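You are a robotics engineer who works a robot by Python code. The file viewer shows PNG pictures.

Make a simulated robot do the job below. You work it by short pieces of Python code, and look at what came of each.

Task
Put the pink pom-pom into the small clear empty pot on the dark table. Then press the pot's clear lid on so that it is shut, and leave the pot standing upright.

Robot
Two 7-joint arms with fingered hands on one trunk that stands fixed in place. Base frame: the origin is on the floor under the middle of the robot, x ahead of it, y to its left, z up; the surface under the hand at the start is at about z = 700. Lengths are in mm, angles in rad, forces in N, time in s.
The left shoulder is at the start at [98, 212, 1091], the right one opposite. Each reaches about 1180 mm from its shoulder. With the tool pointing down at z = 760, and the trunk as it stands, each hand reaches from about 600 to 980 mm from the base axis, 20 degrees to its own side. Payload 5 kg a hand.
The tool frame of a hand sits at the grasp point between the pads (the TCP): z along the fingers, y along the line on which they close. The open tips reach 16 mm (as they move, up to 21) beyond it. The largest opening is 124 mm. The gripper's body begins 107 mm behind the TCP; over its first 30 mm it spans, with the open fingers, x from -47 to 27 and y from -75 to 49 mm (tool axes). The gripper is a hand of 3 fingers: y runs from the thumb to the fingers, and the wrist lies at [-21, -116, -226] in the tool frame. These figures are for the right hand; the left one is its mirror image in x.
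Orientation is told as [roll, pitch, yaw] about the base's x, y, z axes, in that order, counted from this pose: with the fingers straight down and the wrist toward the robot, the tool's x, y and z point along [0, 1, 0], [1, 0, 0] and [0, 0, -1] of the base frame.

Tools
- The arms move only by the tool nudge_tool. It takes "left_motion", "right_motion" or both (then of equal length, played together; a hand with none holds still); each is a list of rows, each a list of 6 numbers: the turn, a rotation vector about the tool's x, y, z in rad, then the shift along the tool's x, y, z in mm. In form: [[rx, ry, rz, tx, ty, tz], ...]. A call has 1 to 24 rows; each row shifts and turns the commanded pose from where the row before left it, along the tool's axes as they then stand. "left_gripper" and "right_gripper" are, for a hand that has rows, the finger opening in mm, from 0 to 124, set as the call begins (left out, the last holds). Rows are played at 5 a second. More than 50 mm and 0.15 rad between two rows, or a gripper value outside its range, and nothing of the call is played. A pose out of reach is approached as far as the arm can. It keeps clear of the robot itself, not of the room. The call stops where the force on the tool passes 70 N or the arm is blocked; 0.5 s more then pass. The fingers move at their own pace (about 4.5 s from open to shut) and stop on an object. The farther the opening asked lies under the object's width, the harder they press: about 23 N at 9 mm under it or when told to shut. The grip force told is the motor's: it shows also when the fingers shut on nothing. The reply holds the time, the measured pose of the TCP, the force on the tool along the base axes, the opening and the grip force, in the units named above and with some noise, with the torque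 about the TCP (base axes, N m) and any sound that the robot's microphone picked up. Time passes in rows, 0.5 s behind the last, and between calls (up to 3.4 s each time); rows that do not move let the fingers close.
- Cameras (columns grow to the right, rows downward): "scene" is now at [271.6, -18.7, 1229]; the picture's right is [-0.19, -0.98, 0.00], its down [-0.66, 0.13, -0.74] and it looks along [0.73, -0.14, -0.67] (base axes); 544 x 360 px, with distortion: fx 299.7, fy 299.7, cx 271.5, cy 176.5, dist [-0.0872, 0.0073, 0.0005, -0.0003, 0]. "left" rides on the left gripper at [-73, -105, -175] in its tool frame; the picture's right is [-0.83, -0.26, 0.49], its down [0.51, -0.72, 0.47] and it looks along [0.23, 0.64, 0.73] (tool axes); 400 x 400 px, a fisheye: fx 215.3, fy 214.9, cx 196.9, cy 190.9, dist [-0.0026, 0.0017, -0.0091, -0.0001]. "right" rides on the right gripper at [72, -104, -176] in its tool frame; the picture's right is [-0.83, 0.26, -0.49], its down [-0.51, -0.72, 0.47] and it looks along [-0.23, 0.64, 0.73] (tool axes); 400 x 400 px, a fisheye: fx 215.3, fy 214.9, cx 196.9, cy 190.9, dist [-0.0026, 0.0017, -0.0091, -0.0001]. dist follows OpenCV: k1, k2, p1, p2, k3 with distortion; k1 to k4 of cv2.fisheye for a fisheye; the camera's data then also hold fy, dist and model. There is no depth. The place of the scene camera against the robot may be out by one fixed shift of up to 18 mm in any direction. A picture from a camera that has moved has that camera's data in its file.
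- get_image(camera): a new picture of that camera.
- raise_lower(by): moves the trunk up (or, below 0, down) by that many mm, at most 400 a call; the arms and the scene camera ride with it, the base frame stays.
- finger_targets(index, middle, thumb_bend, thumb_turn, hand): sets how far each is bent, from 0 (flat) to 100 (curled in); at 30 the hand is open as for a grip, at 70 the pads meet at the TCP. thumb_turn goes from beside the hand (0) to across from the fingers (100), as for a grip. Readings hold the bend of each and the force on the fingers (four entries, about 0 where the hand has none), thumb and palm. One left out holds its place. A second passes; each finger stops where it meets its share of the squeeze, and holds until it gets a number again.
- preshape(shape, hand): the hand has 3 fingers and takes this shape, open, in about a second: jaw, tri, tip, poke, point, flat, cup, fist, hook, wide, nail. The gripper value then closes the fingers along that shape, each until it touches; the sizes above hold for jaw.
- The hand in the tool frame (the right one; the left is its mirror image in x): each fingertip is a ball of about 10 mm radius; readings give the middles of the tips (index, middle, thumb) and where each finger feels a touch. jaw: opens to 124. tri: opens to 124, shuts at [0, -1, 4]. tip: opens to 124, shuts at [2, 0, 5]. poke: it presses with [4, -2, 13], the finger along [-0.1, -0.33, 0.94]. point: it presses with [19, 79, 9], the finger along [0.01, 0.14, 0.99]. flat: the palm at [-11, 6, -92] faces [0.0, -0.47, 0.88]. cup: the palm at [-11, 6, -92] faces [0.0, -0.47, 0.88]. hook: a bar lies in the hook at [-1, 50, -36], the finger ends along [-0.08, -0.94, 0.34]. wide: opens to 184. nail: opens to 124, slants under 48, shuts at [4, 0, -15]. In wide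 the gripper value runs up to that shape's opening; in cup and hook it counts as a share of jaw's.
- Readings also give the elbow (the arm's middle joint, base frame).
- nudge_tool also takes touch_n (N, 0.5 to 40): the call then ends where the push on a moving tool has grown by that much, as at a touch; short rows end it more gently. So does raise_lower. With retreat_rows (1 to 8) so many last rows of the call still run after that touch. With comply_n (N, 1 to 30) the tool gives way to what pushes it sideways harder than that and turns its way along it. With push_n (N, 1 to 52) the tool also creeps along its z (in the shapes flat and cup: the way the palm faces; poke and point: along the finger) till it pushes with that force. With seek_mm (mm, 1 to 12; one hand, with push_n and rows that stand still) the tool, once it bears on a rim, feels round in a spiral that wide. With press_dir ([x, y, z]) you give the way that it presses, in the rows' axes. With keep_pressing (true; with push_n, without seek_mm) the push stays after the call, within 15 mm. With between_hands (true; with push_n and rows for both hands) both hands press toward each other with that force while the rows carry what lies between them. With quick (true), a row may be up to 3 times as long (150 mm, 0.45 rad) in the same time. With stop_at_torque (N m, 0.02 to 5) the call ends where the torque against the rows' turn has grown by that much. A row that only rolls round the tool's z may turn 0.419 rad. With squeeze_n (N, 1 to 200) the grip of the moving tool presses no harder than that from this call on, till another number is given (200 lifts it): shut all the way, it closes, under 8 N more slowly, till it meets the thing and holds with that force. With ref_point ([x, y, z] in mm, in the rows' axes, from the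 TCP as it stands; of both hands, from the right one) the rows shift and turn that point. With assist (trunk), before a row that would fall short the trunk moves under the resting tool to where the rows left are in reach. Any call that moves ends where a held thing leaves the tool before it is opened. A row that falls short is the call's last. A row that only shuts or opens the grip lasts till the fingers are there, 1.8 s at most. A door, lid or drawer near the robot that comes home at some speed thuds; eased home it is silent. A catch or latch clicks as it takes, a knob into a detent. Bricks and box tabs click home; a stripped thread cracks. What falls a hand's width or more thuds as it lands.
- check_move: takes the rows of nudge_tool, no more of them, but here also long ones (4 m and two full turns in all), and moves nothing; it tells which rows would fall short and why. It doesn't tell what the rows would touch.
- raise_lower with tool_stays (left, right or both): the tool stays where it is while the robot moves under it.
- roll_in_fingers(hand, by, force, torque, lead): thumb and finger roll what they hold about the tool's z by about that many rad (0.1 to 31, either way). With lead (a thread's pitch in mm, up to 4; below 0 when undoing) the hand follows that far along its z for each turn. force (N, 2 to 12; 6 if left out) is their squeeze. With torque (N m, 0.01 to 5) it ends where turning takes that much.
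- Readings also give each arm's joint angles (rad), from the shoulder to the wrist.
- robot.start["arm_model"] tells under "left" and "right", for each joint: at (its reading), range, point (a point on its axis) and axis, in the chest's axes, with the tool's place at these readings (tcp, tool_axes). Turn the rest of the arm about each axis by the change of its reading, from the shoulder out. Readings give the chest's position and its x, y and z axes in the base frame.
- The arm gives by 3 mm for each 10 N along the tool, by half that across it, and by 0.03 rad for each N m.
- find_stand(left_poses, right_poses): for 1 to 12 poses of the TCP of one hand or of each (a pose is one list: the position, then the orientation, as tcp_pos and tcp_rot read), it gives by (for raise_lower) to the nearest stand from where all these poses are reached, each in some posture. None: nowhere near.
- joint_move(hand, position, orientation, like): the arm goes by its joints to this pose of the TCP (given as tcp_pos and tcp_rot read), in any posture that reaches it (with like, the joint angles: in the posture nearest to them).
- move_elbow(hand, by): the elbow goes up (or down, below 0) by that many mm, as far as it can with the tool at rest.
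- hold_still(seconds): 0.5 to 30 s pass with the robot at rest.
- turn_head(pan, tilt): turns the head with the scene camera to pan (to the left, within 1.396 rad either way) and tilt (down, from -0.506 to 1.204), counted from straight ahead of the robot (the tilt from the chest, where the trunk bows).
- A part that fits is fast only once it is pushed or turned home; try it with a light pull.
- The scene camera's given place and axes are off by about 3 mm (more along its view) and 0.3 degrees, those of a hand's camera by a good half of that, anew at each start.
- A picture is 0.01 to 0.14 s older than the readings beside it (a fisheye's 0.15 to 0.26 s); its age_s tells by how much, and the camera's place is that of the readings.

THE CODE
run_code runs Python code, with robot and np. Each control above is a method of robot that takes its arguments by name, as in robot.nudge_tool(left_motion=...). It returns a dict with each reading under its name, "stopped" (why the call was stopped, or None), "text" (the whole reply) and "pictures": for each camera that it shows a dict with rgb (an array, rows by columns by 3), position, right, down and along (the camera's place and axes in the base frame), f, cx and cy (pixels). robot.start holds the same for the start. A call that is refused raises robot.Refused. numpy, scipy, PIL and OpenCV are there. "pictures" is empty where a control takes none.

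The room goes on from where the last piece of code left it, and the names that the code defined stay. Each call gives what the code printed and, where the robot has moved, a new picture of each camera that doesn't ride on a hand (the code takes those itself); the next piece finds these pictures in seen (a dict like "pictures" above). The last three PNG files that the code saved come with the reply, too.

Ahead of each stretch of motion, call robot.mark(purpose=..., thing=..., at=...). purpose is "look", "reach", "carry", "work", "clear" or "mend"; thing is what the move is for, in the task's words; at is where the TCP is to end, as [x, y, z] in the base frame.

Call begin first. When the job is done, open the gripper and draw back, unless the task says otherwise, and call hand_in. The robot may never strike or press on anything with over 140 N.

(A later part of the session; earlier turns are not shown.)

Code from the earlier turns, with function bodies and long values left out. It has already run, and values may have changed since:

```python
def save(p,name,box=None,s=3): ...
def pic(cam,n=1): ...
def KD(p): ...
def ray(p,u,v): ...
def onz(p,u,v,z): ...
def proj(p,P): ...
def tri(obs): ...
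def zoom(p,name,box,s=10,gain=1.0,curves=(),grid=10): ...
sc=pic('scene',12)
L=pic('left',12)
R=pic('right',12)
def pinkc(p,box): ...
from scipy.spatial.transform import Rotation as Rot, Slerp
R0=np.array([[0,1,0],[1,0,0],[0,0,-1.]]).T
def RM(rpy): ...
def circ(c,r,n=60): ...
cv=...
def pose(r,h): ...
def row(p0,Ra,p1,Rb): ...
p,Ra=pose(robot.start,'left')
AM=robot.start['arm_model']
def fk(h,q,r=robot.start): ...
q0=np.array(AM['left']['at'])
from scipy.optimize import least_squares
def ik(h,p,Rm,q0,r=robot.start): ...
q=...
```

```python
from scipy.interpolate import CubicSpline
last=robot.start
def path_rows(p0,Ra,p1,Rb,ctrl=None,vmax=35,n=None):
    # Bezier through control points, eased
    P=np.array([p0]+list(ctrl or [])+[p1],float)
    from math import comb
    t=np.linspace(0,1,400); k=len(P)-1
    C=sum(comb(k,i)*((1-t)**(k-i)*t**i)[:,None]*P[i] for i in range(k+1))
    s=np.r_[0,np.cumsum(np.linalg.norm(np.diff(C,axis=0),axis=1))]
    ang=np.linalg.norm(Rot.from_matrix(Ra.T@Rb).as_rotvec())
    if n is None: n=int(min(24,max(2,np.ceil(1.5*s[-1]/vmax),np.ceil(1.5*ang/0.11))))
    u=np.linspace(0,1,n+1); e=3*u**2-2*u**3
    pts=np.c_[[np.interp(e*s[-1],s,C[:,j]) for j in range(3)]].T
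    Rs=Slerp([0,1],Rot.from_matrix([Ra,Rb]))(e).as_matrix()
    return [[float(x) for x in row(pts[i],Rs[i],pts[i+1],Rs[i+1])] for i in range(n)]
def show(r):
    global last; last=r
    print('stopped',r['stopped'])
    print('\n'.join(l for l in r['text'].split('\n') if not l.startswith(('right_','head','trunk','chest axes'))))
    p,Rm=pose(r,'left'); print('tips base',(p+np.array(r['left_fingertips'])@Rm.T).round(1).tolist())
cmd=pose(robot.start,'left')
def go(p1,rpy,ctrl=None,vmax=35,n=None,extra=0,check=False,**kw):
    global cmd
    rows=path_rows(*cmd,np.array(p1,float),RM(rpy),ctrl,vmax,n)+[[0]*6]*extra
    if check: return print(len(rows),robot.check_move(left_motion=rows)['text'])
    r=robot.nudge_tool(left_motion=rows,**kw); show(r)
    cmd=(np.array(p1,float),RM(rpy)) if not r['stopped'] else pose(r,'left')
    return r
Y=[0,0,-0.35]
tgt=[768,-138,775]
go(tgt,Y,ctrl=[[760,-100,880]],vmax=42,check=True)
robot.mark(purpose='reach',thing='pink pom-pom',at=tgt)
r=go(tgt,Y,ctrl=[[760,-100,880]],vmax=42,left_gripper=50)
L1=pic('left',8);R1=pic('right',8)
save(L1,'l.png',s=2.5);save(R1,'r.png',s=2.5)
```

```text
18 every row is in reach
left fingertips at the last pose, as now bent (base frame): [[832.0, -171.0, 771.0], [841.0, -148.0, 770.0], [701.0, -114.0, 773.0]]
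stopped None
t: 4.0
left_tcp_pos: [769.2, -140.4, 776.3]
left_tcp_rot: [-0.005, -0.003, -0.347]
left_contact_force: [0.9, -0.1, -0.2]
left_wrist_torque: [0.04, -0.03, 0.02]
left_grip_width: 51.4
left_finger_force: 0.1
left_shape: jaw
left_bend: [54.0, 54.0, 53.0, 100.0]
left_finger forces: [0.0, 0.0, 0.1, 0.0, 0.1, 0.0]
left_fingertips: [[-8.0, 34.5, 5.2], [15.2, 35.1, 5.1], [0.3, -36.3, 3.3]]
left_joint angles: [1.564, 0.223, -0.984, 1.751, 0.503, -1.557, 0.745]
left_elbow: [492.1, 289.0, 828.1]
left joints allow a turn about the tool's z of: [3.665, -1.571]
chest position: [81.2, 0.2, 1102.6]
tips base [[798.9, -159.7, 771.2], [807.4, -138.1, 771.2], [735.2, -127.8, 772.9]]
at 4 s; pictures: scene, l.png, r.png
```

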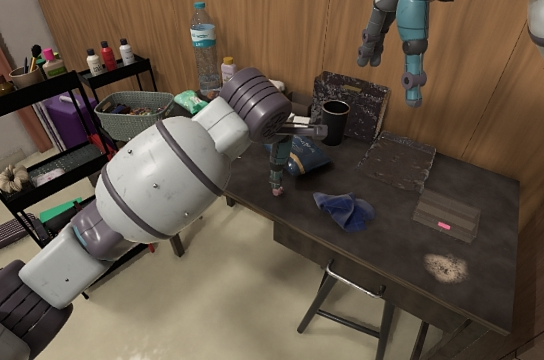

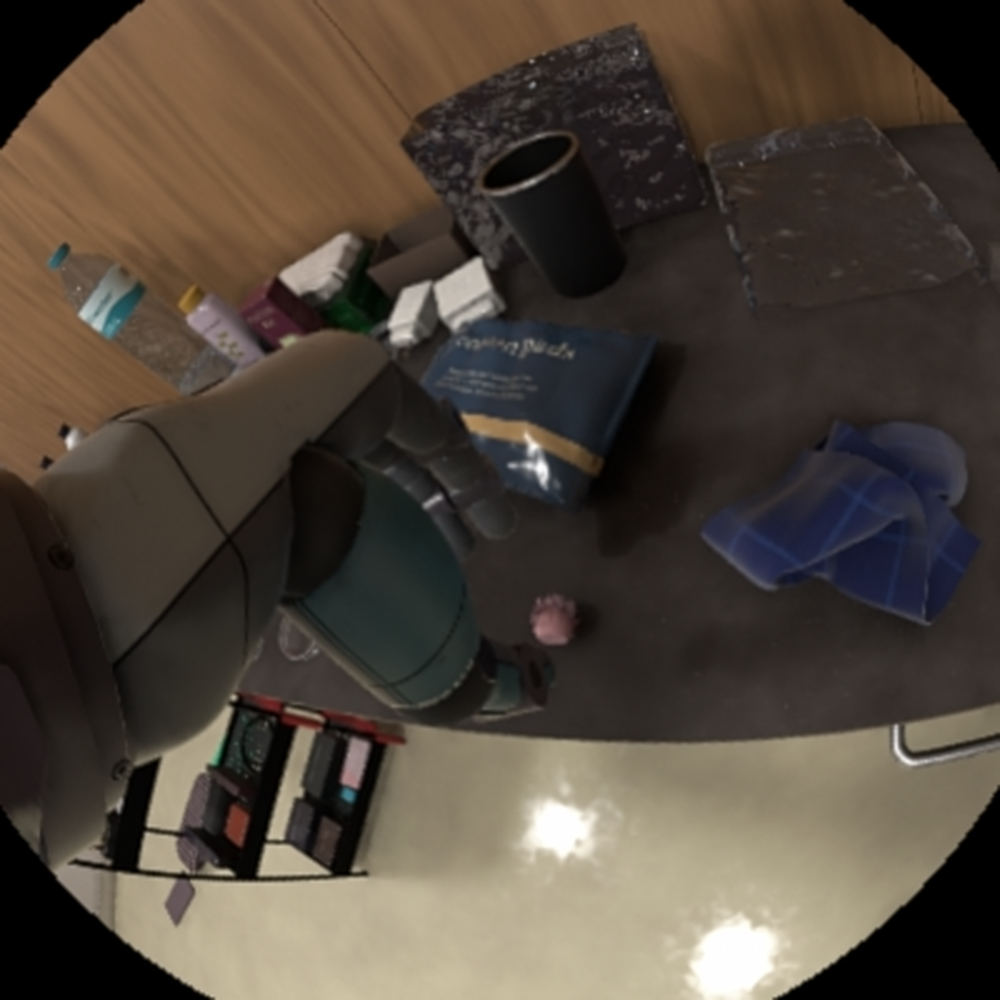

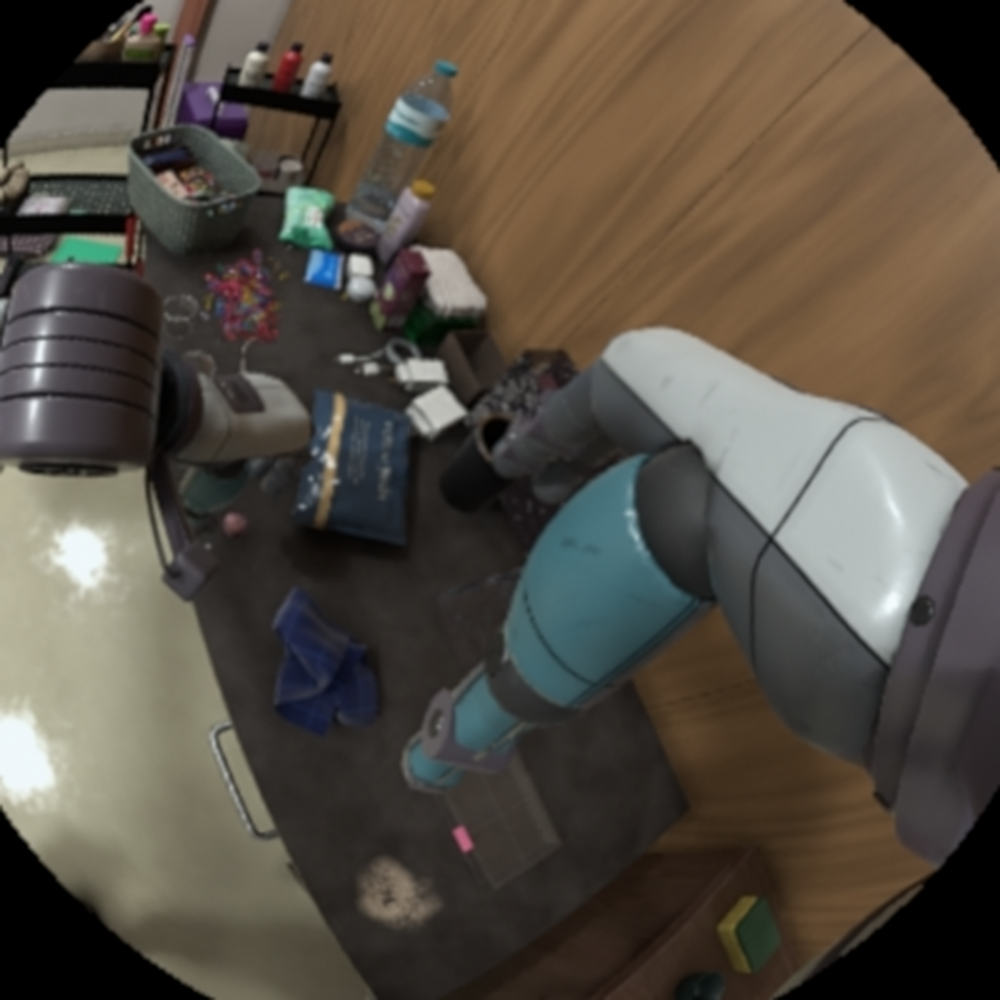

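```python
print({k:v for k,v in L1.items() if k!='rgb'})
def pinkc2(p,box,th=14):
    a=p['rgb'][box[1]:box[3],box[0]:box[2]]
    m=((a[...,0]-a[...,1])/(a[...,0]+1)>0.22)&(a[...,0]-a[...,1]>th)
    v,u=np.nonzero(m); return u.mean()+box[0],v.mean()+box[1],2*np.sqrt(m.sum()/np.pi)
d=pinkc2(L1,(206,232,238,262));print(d)
X,res=tri([(L,386.5,122.3),(L1,*d[:2])]);print(X,res,d[2]/215*np.linalg.norm(X-L1['position']))
print(tri([(L,386.5,122.3),(L1,*d[:2]),(R,93.7,209.1)]))
def tool_from_cam(p,ref=L,refpose=pose(robot.start,'left')):
    C0=np.array([ref['right'],ref['down'],ref['along']]).T; C=np.array([p['right'],p['down'],p['along']]).T
    D=C@C0.T; return p['position']+D@(refpose[0]-ref['position']), D@refpose[1]
tp,tR=tool_from_cam(L1);print(tp,Rot.from_matrix(tR@R0.T).as_euler('xyz'))
def sph(p,c,r,n=40):
    d=c-p['position'];d/=np.linalg.norm(d);a=np.cross(d,[0,0,1.]);a/=np.linalg.norm(a);b=np.cross(d,a);t=np.linspace(0,2*np.pi,n)
    return c+r*(np.outer(np.cos(t),a)+np.outer(np.sin(t),b))
tips=tp+np.array(last['left_fingertips'])@tR.T
zoom(L1,'a.png',(160,185,260,300),9,2.2,[(sph(L1,X,11.5),(0,255,0))]+[(sph(L1,t,10),(0,255,255)) for t in tips]);
```

```text
{'position': array([ 645.5, -173.3,  951.1]), 'right': array([-0.5276, -0.6937, -0.4902]), 'down': array([-0.5052,  0.7202, -0.4755]), 'along': array([ 0.6829, -0.0032, -0.7305]), 'f': 215.3, 'cx': 196.9, 'cy': 190.9, 'fy': 214.9, 'dist': array([-0.0026,  0.0017, -0.0091, -0.0001]), 'model': 'fisheye', 'age_s': 0.17}
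(np.float64(221.0568181818182), np.float64(247.95454545454547), np.float64(18.333991376950163))
[ 773.09172403 -143.30140927  708.30113125] [array([-0.1, -0.1]), array([0.3, 0.3])] 23.52875318556475
(array([ 771.89666785, -139.91195088,  712.22066557]), [array([-0.3, -0.4]), array([-2.3,  2. ]), array([1. , 1.4])])
[ 770.00034842 -140.93768931  774.17966229] [-0.00296442 -0.00258872 -0.34730987]
at 4 s; pictures: a.png
```

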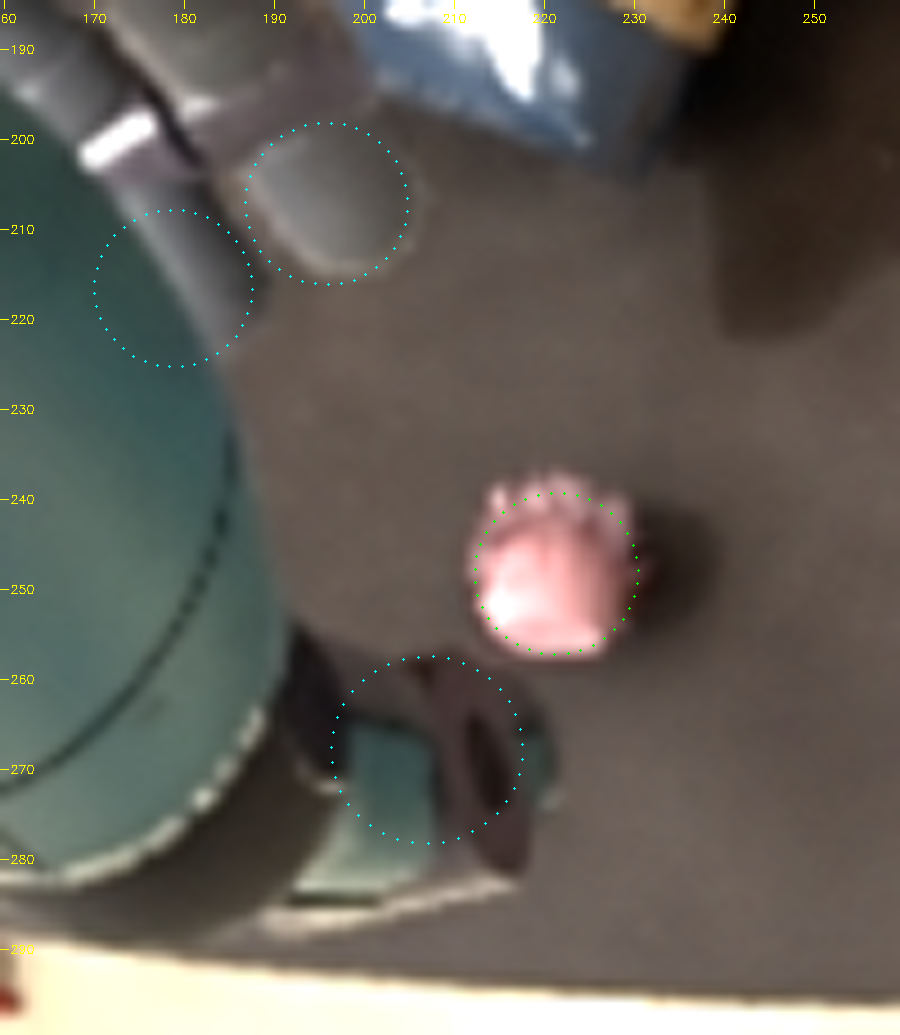

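```python
def steps(ds,**kw):
    global cmd
    rows=[[0,0,0]+[float(x) for x in cmd[1].T@np.array(d,float)] for d in ds]
    r=robot.nudge_tool(left_motion=rows,**kw); show(r)
    cmd=(cmd[0]+np.sum(ds,0),cmd[1]) if not r['stopped'] else pose(r,'left')
    return r
robot.mark(purpose='reach',thing='pink pom-pom',at=[769.5,-145,715])
r=steps([[-0.2,-1.5,-12],[-0.2,-1.5,-12],[-0.1,-1,-12],[0,0,-12]]+[[0,0,-2]]*8,touch_n=2)
L2=pic('left',6)
tp,tR=tool_from_cam(L2);print(tp)
tips=tp+np.array(last['left_fingertips'])@tR.T
zoom(L2,'a.png',(160,185,260,300),9,2.2,[(sph(L2,t,10),(0,255,255)) for t in tips]);
```

```text
stopped stopped in row 12 (left hand): the force on the tool changed by as much as was asked; the commanded pose now lies on the row's line, as far along as the tool got
t: 8.0
left_tcp_pos: [768.7, -144.1, 715.9]
left_tcp_rot: [-0.005, -0.003, -0.345]
left_contact_force: [-0.4, -0.4, 0.9]
left_wrist_torque: [0.04, 0.01, 0.0]
left_grip_width: 51.4
left_finger_force: 0.0
left_shape: jaw
left_bend: [54.0, 54.0, 53.0, 100.0]
left_finger forces: [0.0, 0.1, 0.0, 0.0, 0.2, 0.0]
left_fingertips: [[-8.0, 34.5, 5.2], [15.2, 35.1, 5.1], [0.3, -36.3, 3.3]]
left_joint angles: [1.503, 0.232, -1.025, 1.714, 0.447, -1.468, 0.754]
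left_elbow: [473.2, 294.0, 802.2]
left joints allow a turn about the tool's z of: [3.665, -0.873]
chest position: [81.1, 0.4, 1103.0]
stopped in row 12 (left hand): the force on the tool changed by as much as was asked; the commanded pose now lies on the row's line, as far along as the tool got
tips base [[798.5, -163.3, 710.8], [806.9, -141.7, 710.8], [734.6, -131.6, 712.5]]
[ 769.39618715 -143.39604027  714.36637929]
at 8 s; pictures: scene, a.png
```

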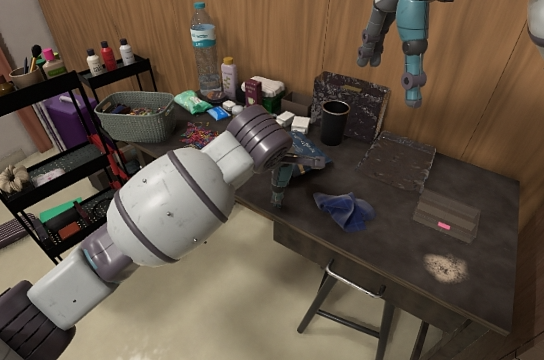

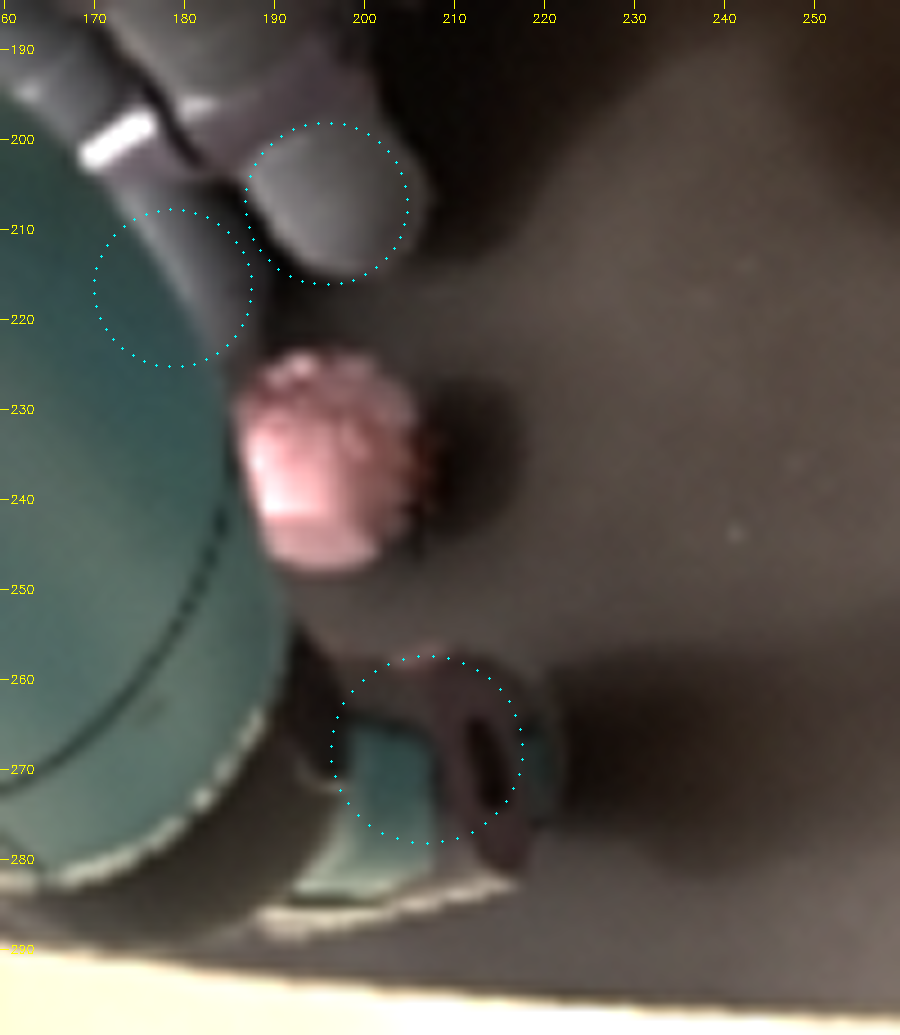

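```python
print(onz(L2,196.5,235.5,711.5))
robot.mark(purpose='reach',thing='pink pom-pom',at=[769,-144,718])
r=steps([[0,0,2]]+[[0,0,0]]*7,left_gripper=0,squeeze_n=5)
L3=pic('left',6)
tp,tR=tool_from_cam(L3);print(tp)
tips=tp+np.array(last['left_fingertips'])@tR.T
zoom(L3,'a.png',(160,185,260,300),9,2.2,[(sph(L3,t,10),(0,255,255)) for t in tips]);
```

```text
[ 770.03347699 -143.31029833  711.5       ]
stopped None
t: 10.1
left_tcp_pos: [768.3, -143.8, 717.4]
left_tcp_rot: [-0.005, -0.003, -0.345]
left_contact_force: [0.3, 0.8, 0.5]
left_mean force: [-0.19, -0.03, 0.29]
left_wrist_torque: [-0.02, -0.04, -0.02]
left_grip_width: 4.9
left_finger_force: 0.1
left_shape: jaw
left_bend: [69.0, 71.0, 66.0, 100.0]
left_finger forces: [0.0, 0.0, 0.0, 0.1, 0.0, 0.1]
left_fingertips: [[-8.7, 11.7, 5.1], [15.3, 6.1, 5.5], [-0.1, -18.1, 3.8]]
left_joint angles: [1.503, 0.232, -1.025, 1.716, 0.449, -1.47, 0.754]
left_elbow: [473.2, 294.0, 802.2]
left joints allow a turn about the tool's z of: [3.665, -0.873]
chest position: [81.2, 0.4, 1103.0]
tips base [[776.4, -156.0, 712.4], [779.2, -131.5, 711.8], [751.2, -137.8, 713.5]]
[ 770.20049508 -143.00975706  715.04309735]
at 10 s; pictures: scene, a.png
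```

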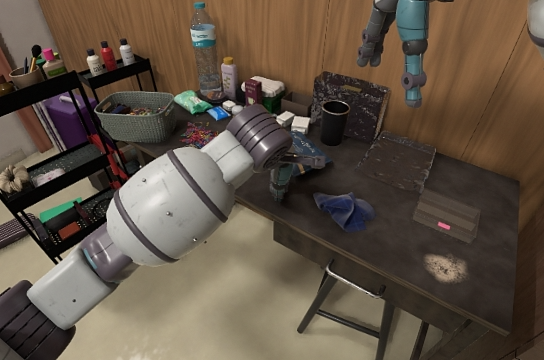

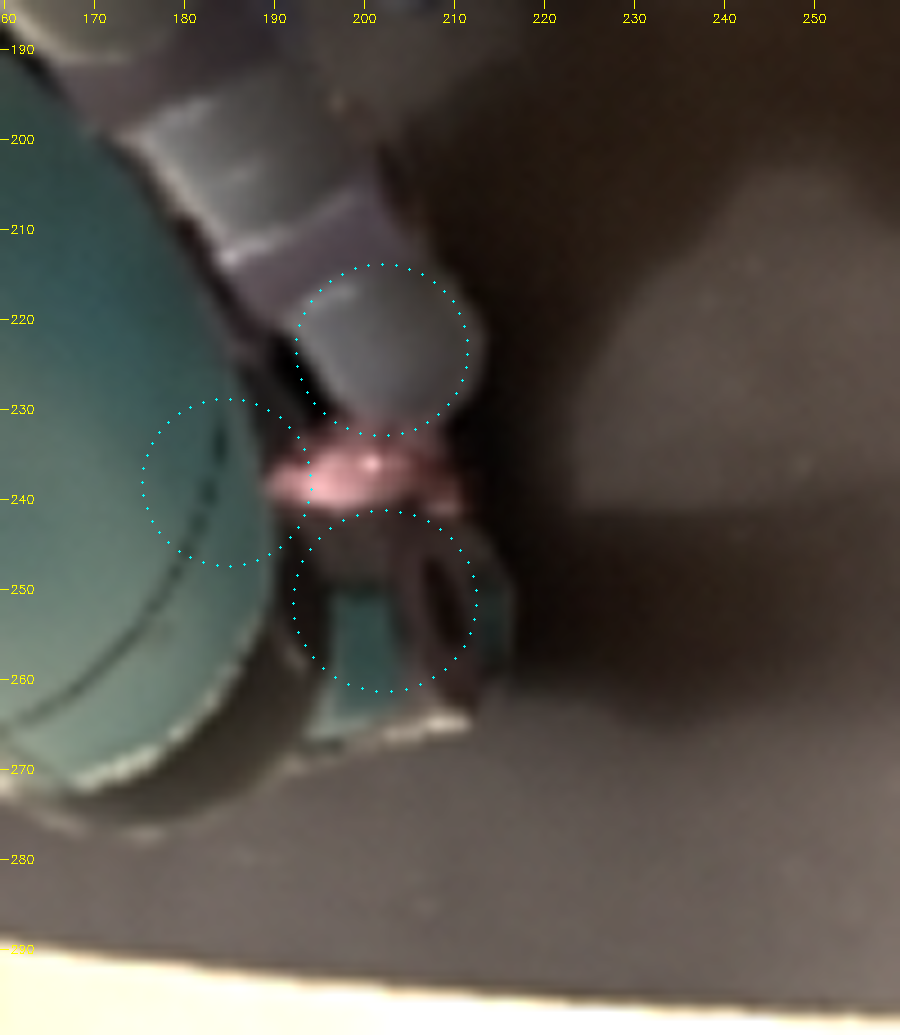

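```python
r=robot.hold_still(seconds=0.5);show(r)
L3=pic('left',6)
tp,tR=tool_from_cam(L3);print(tp)
zoom(L3,'a.png',(160,185,260,300),9,2.2);
S3=pic('scene',6);zoom(S3,'b.png',(250,150,310,215),12,2.0);
```

```text
stopped None
t: 10.7
left_tcp_pos: [768.4, -143.9, 717.6]
left_tcp_rot: [-0.005, -0.003, -0.345]
left_contact_force: [-0.4, 0.2, 1.0]
left_mean force: [-0.46, -0.1, 0.99]
left_wrist_torque: [0.05, -0.02, 0.02]
left_grip_width: 0.0
left_finger_force: 5.1
left_shape: jaw
left_bend: [70.0, 71.0, 70.0, 100.0]
left_finger forces: [0.0, 0.1, 0.0, 0.0, 0.1, 0.0]
left_fingertips: [[-8.1, 3.3, 4.6], [16.0, 2.5, 5.8], [0.0, -16.1, 4.7]]
left_joint angles: [1.504, 0.232, -1.025, 1.716, 0.449, -1.47, 0.754]
left_elbow: [470.9, 292.7, 803.9]
chest position: [81.2, 0.4, 1103.0]
tips base [[768.8, -152.7, 713.1], [776.2, -129.7, 711.7], [753.3, -138.5, 712.9]]
[ 770.22724647 -143.1347421   715.26006063]
at 11 s; pictures: scene, a.png, b.png
```

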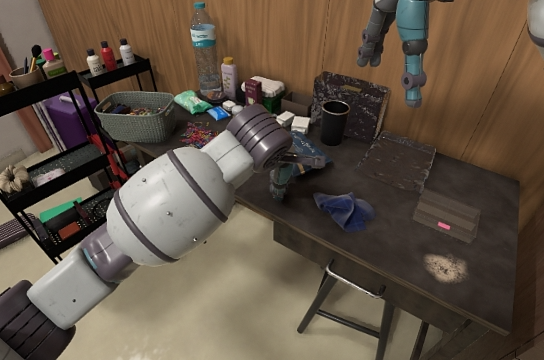

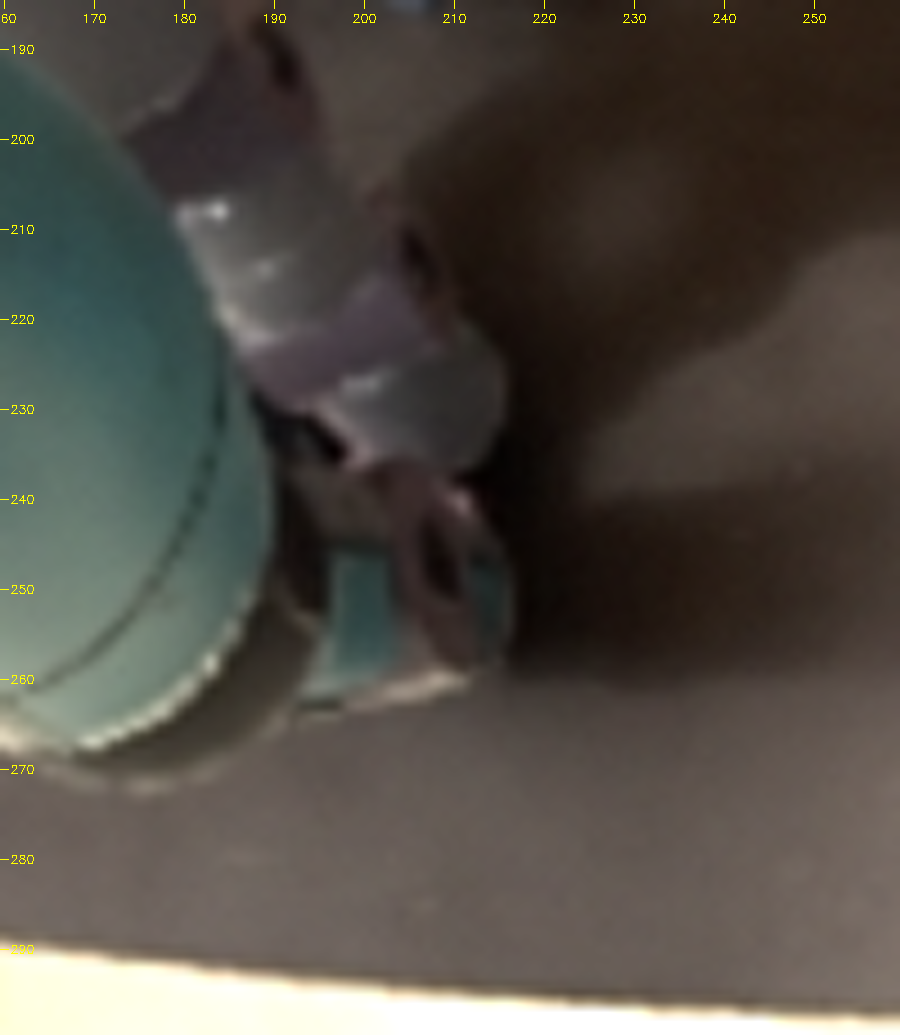

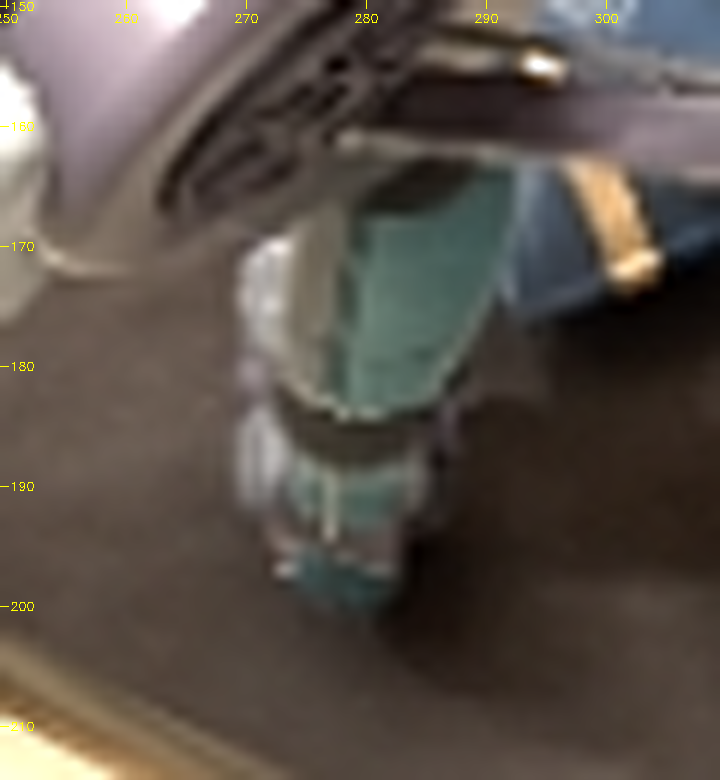

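```python
tgt=[948,58,782]
robot.mark(purpose='carry',thing='pink pom-pom',at=tgt)
r=go(tgt,Y,ctrl=[[768,-144,810],[880,-20,815]],vmax=32)
L4=pic('left',10);R4=pic('right',4)
save(L4,'l.png',s=2.5);save(R4,'r.png',s=2)
zoom(L4,'a.png',(170,200,310,330),8,2.0);
```

```text
stopped None
t: 14.2
left_tcp_pos: [948.0, 59.5, 783.6]
left_tcp_rot: [0.004, 0.0, -0.356]
left_contact_force: [-0.2, -0.3, 0.0]
left_wrist_torque: [0.01, 0.01, -0.03]
left_grip_width: 0.0
left_finger_force: 5.4
left_shape: jaw
left_bend: [70.0, 71.0, 70.0, 100.0]
left_finger forces: [0.0, 0.1, 0.0, 0.0, 0.0, 0.0]
left_fingertips: [[-8.7, 3.1, 4.5], [15.4, 2.4, 5.4], [1.1, -15.6, 5.2]]
left_joint angles: [1.665, 0.38, -0.834, 1.365, 0.74, -1.299, 0.321]
left_elbow: [505.6, 361.9, 880.2]
left joints allow a turn about the tool's z of: [1.571, -1.571]
chest position: [81.7, 0.6, 1102.4]
tips base [[947.9, 50.3, 779.1], [955.6, 73.1, 778.3], [933.8, 66.0, 778.4]]
at 14 s; pictures: scene, l.png, r.png, a.png
```

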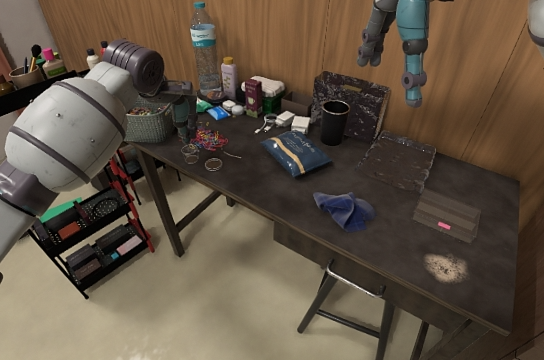

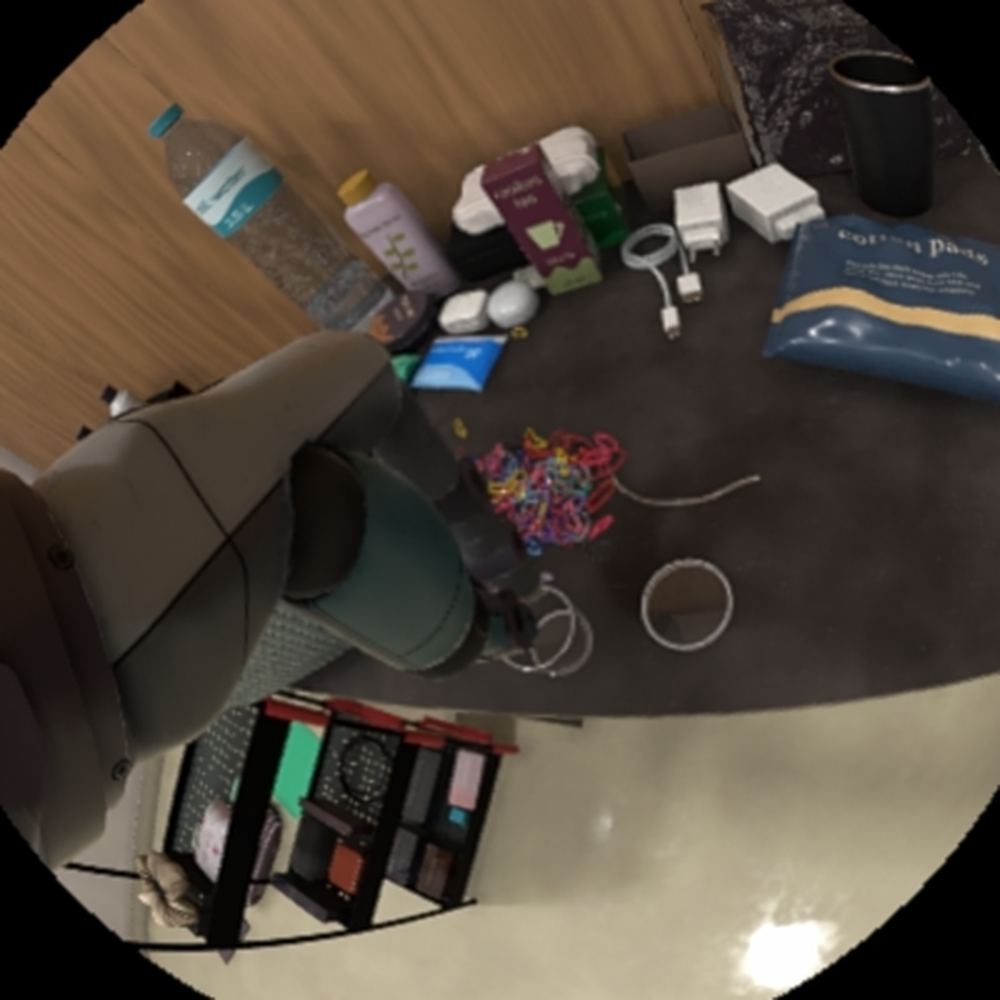

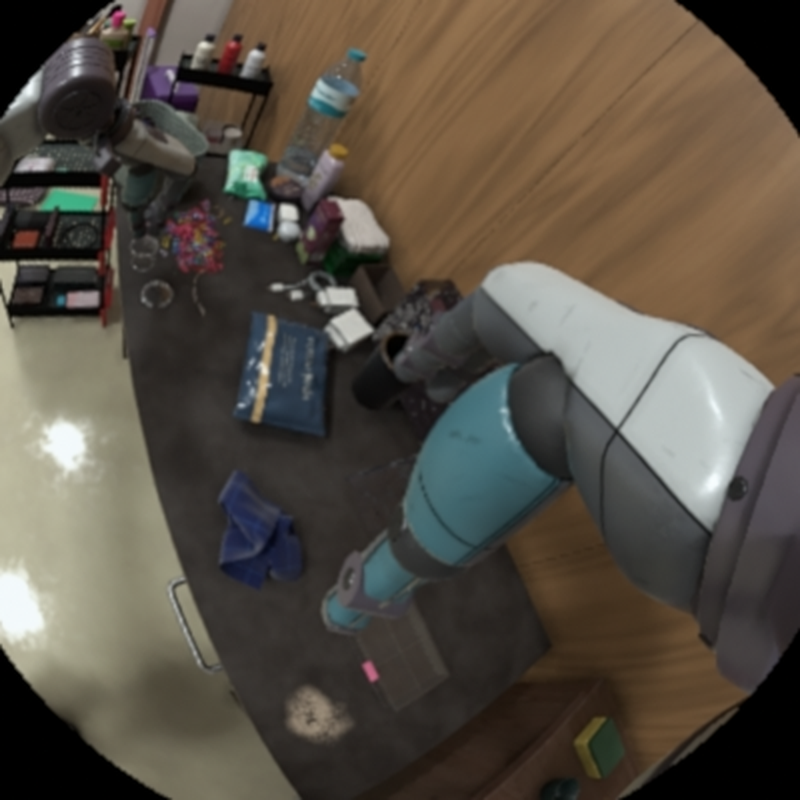

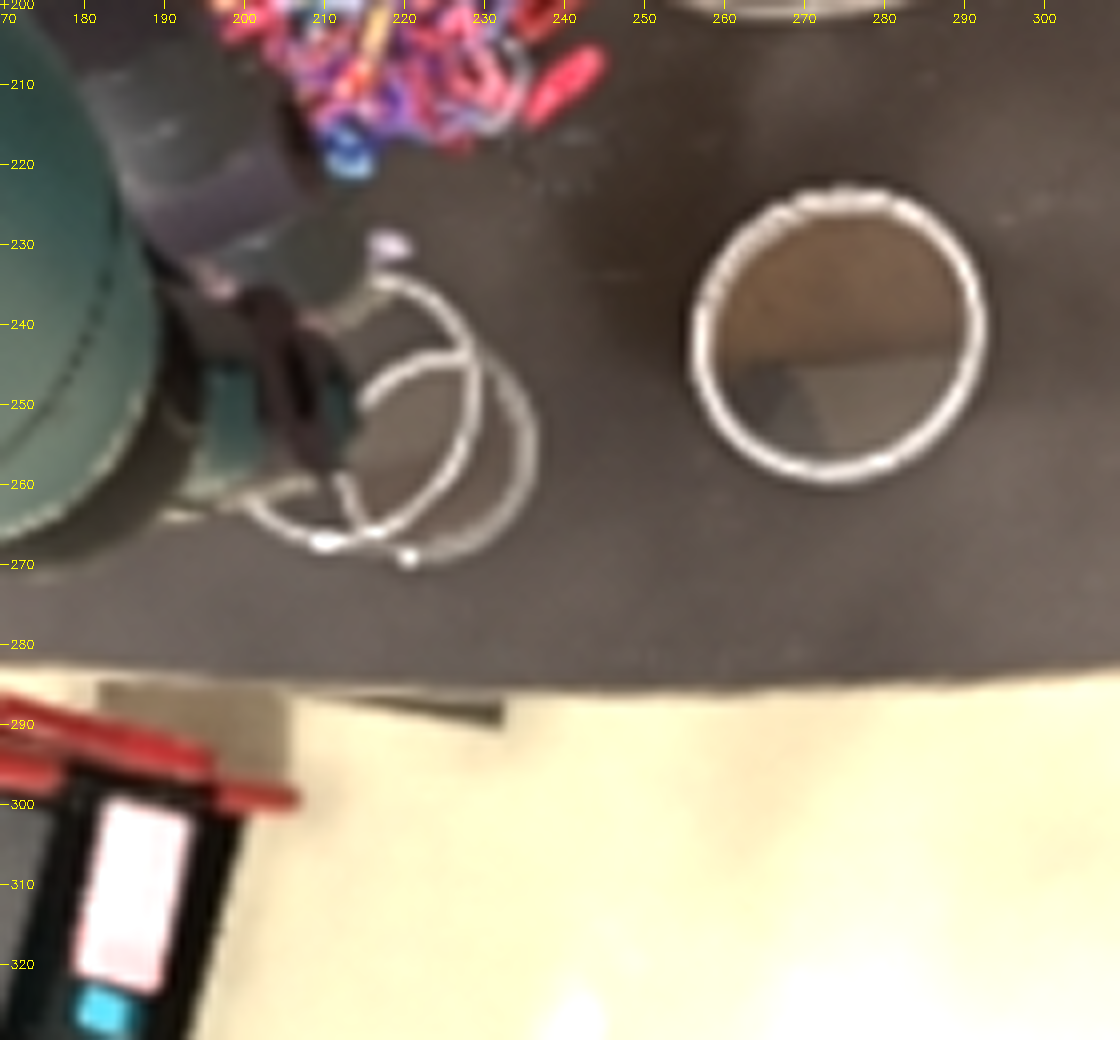

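```python
from scipy.ndimage import map_coordinates
def fitc(p,uv,z):
    P=np.array([onz(p,u,v,z) for u,v in uv])[:,:2]
    s=least_squares(lambda x:np.linalg.norm(P-x[:2],axis=1)-x[2],np.r_[P.mean(0),20],loss='soft_l1',f_scale=0.4)
    return s.x.round(2),round(float(np.std(s.fun)),2)
def ridge(p,c,r,angs,w=2.5):
    g=p['rgb'].mean(2);out=[]
    for a in np.radians(angs):
        rr=np.linspace(r-w,r+w,41); P=np.array(c)+np.outer(rr,[np.cos(a),np.sin(a),0]); uv=proj(p,P)
        val=map_coordinates(g,[uv[:,1],uv[:,0]],order=3); i=val.argmax()
        if 0<i<40: out.append(uv[i])
    return np.array(out)
def zp(pts,box,s): return [(box[0]+x/s-.5,box[1]+y/s-.5) for x,y in pts]
bx=(170,200)
rim=zp([(380,281),(420,292),(455,325),(474,390),(463,450),(425,503),(370,534),(325,542),(280,528),(250,502)],bx,8)
bot=zp([(365,403),(400,370),(445,357),(510,385),(530,445),(515,505),(470,548),(410,557),(355,515),(342,478)],bx,8)
lid=zp([(700,340),(730,250),(840,197),(930,230),(977,320),(940,420),(830,473),(740,440)],bx,8)
for z in (730,733,736,739): print('rim',z,fitc(L4,rim,z))
for z in (700,702): print('bot',z,fitc(L4,bot,z))
for z in (700,703,706,709): print('lid',z,fitc(L4,lid,z))
print(tri([(L,311.5,118.5),(L4,274.3,241.4)]), tri([(L,328.9,104),(L4,303,191)]))
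zoom(L4,'a.png',(250,215,300,265),20,1.5);
S4=pic('scene',16);zoom(S4,'b.png',(170,120,230,180),16,2.0);
```

```text
rim 730 (array([952.03,  65.2 ,  20.83]), 0.16)
rim 733 (array([950.37,  64.7 ,  20.56]), 0.15)
rim 736 (array([948.72,  64.2 ,  20.29]), 0.15)
rim 739 (array([947.06,  63.69,  20.01]), 0.15)
bot 700 (array([949.9 ,  64.5 ,  17.11]), 0.2)
bot 702 (array([948.94,  64.21,  16.98]), 0.2)
lid 700 (array([913.97,   5.79,  22.34]), 0.36)
lid 703 (array([912.95,   6.04,  22.08]), 0.35)
lid 706 (array([911.93,   6.29,  21.82]), 0.35)
lid 709 (array([910.91,   6.53,  21.56]), 0.34)
(array([911.50676871,   5.26025075, 702.77626975]), [array([-0.4, -0. ]), array([ 0.9, -0.1])]) (array([927.71971256, -71.65816354, 698.09092625]), [array([-0.6,  0.1]), array([ 1.1, -0.4])])
at 14 s; pictures: a.png, b.png
```

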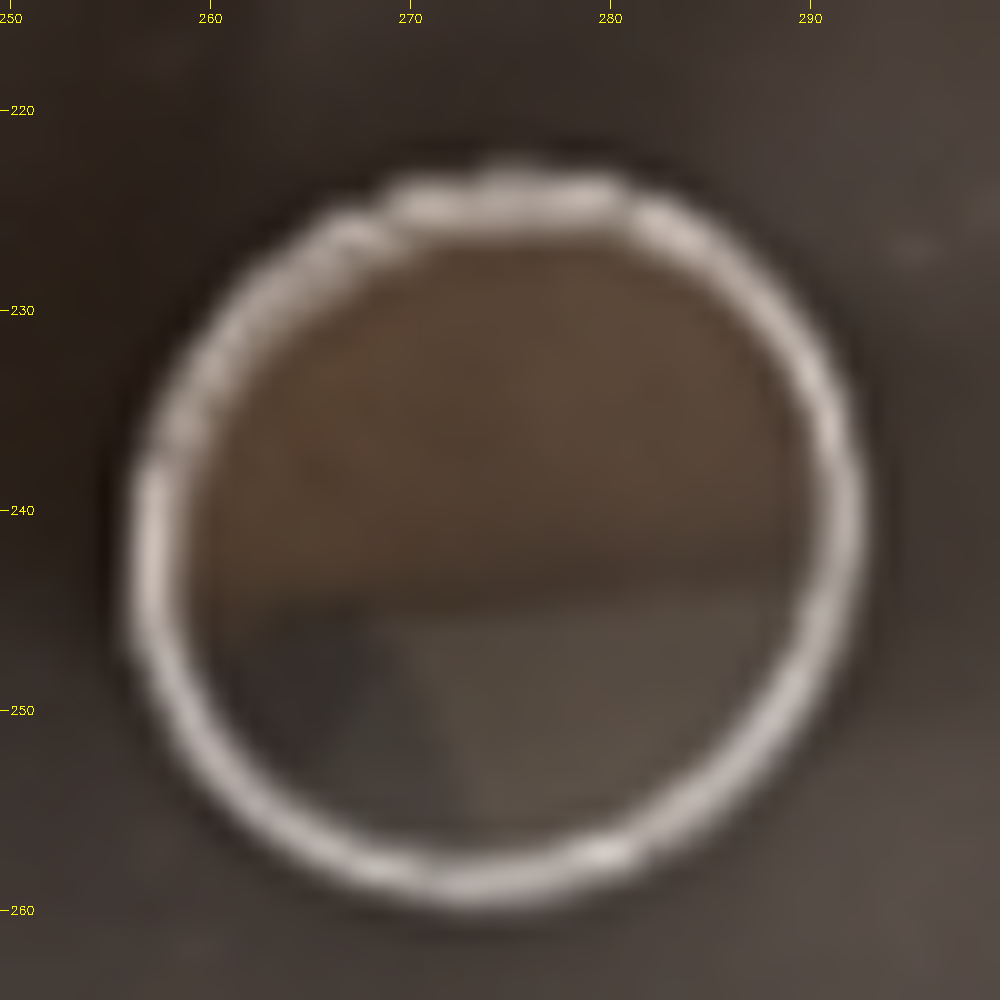

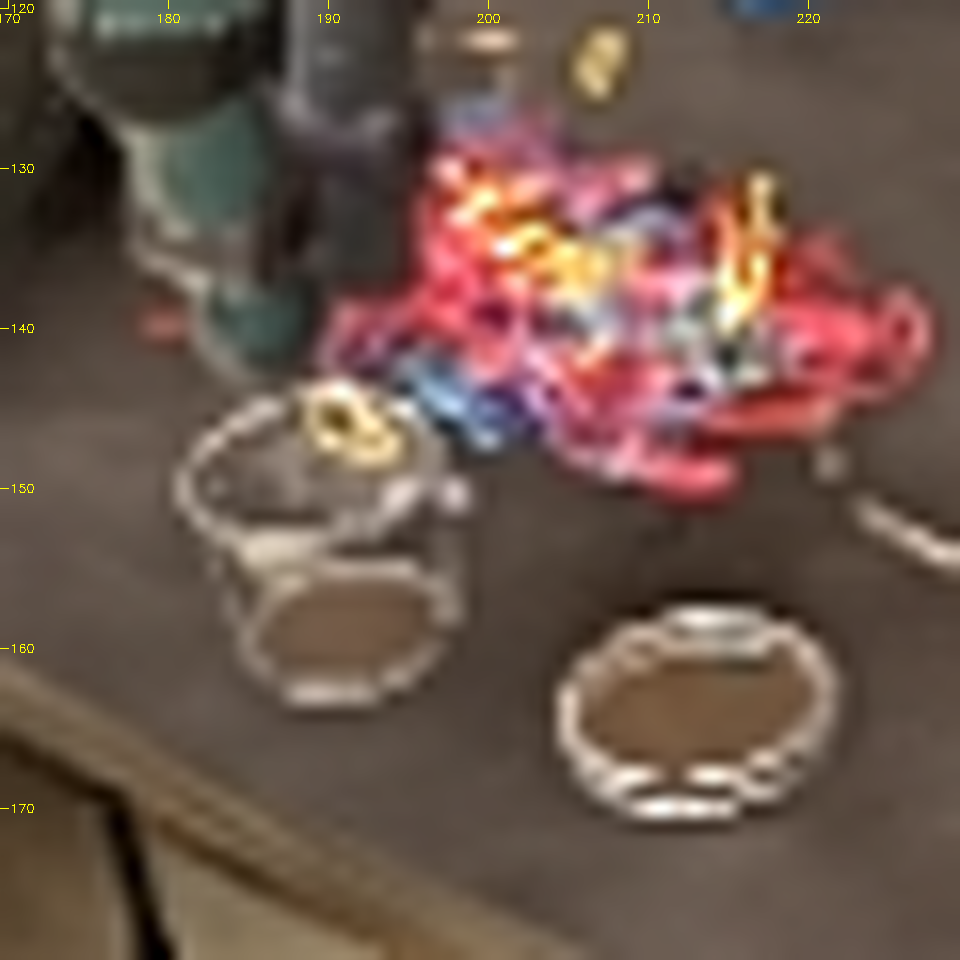

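```python
tgt=[951.3,60.5,755]
robot.mark(purpose='carry',thing='pink pom-pom',at=tgt)
r=go(tgt,Y,n=4)
L5=pic('left',4)
robot.mark(purpose='clear',thing='pink pom-pom',at=tgt)
r=steps([[0,0,0]]*5,left_gripper=58)
L6=pic('left',12)
zoom(L6,'a.png',(160,190,310,300),8,2.0);
S6=pic('scene',10);zoom(S6,'b.png',(170,120,230,180),16,2.0);
```

```text
stopped None
t: 15.4
left_tcp_pos: [951.9, 61.5, 756.6]
left_tcp_rot: [0.004, 0.0, -0.356]
left_contact_force: [-0.8, 0.5, -0.6]
left_wrist_torque: [0.0, 0.01, 0.01]
left_grip_width: 0.0
left_finger_force: 5.1
left_shape: jaw
left_bend: [70.0, 71.0, 70.0, 100.0]
left_finger forces: [0.0, 0.0, 0.1, 0.1, 0.1, 0.1]
left_fingertips: [[-8.7, 3.1, 4.5], [15.4, 2.4, 5.4], [1.1, -15.6, 5.2]]
left_joint angles: [1.641, 0.377, -0.838, 1.342, 0.726, -1.26, 0.309]
left_elbow: [499.0, 361.7, 872.2]
left joints allow a turn about the tool's z of: [1.571, -1.745]
chest position: [81.6, 0.6, 1102.4]
tips base [[951.8, 52.3, 752.1], [959.5, 75.1, 751.3], [937.7, 68.0, 751.4]]
stopped None
t: 17.4
left_tcp_pos: [951.8, 61.2, 756.6]
left_tcp_rot: [0.004, 0.0, -0.356]
left_contact_force: [-0.6, 0.0, 0.6]
left_mean force: [0.0, 0.05, 0.02]
left_wrist_torque: [0.03, 0.02, 0.04]
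left_grip_width: 55.8
left_finger_force: 0.1
left_shape: jaw
left_bend: [51.0, 52.0, 52.0, 100.0]
left_finger forces: [0.0, 0.0, 0.1, 0.1, 0.0, 0.0]
left_fingertips: [[-8.7, 39.4, 6.1], [14.5, 38.2, 5.2], [0.6, -40.2, 4.0]]
left_joint angles: [1.641, 0.375, -0.838, 1.342, 0.726, -1.26, 0.311]
left_elbow: [494.7, 361.4, 867.6]
left joints allow a turn about the tool's z of: [1.571, -1.745]
chest position: [81.6, 0.6, 1102.4]
tips base [[985.7, 39.3, 750.5], [992.7, 61.5, 751.5], [914.3, 75.8, 752.6]]
at 17 s; pictures: scene, a.png, b.png
```

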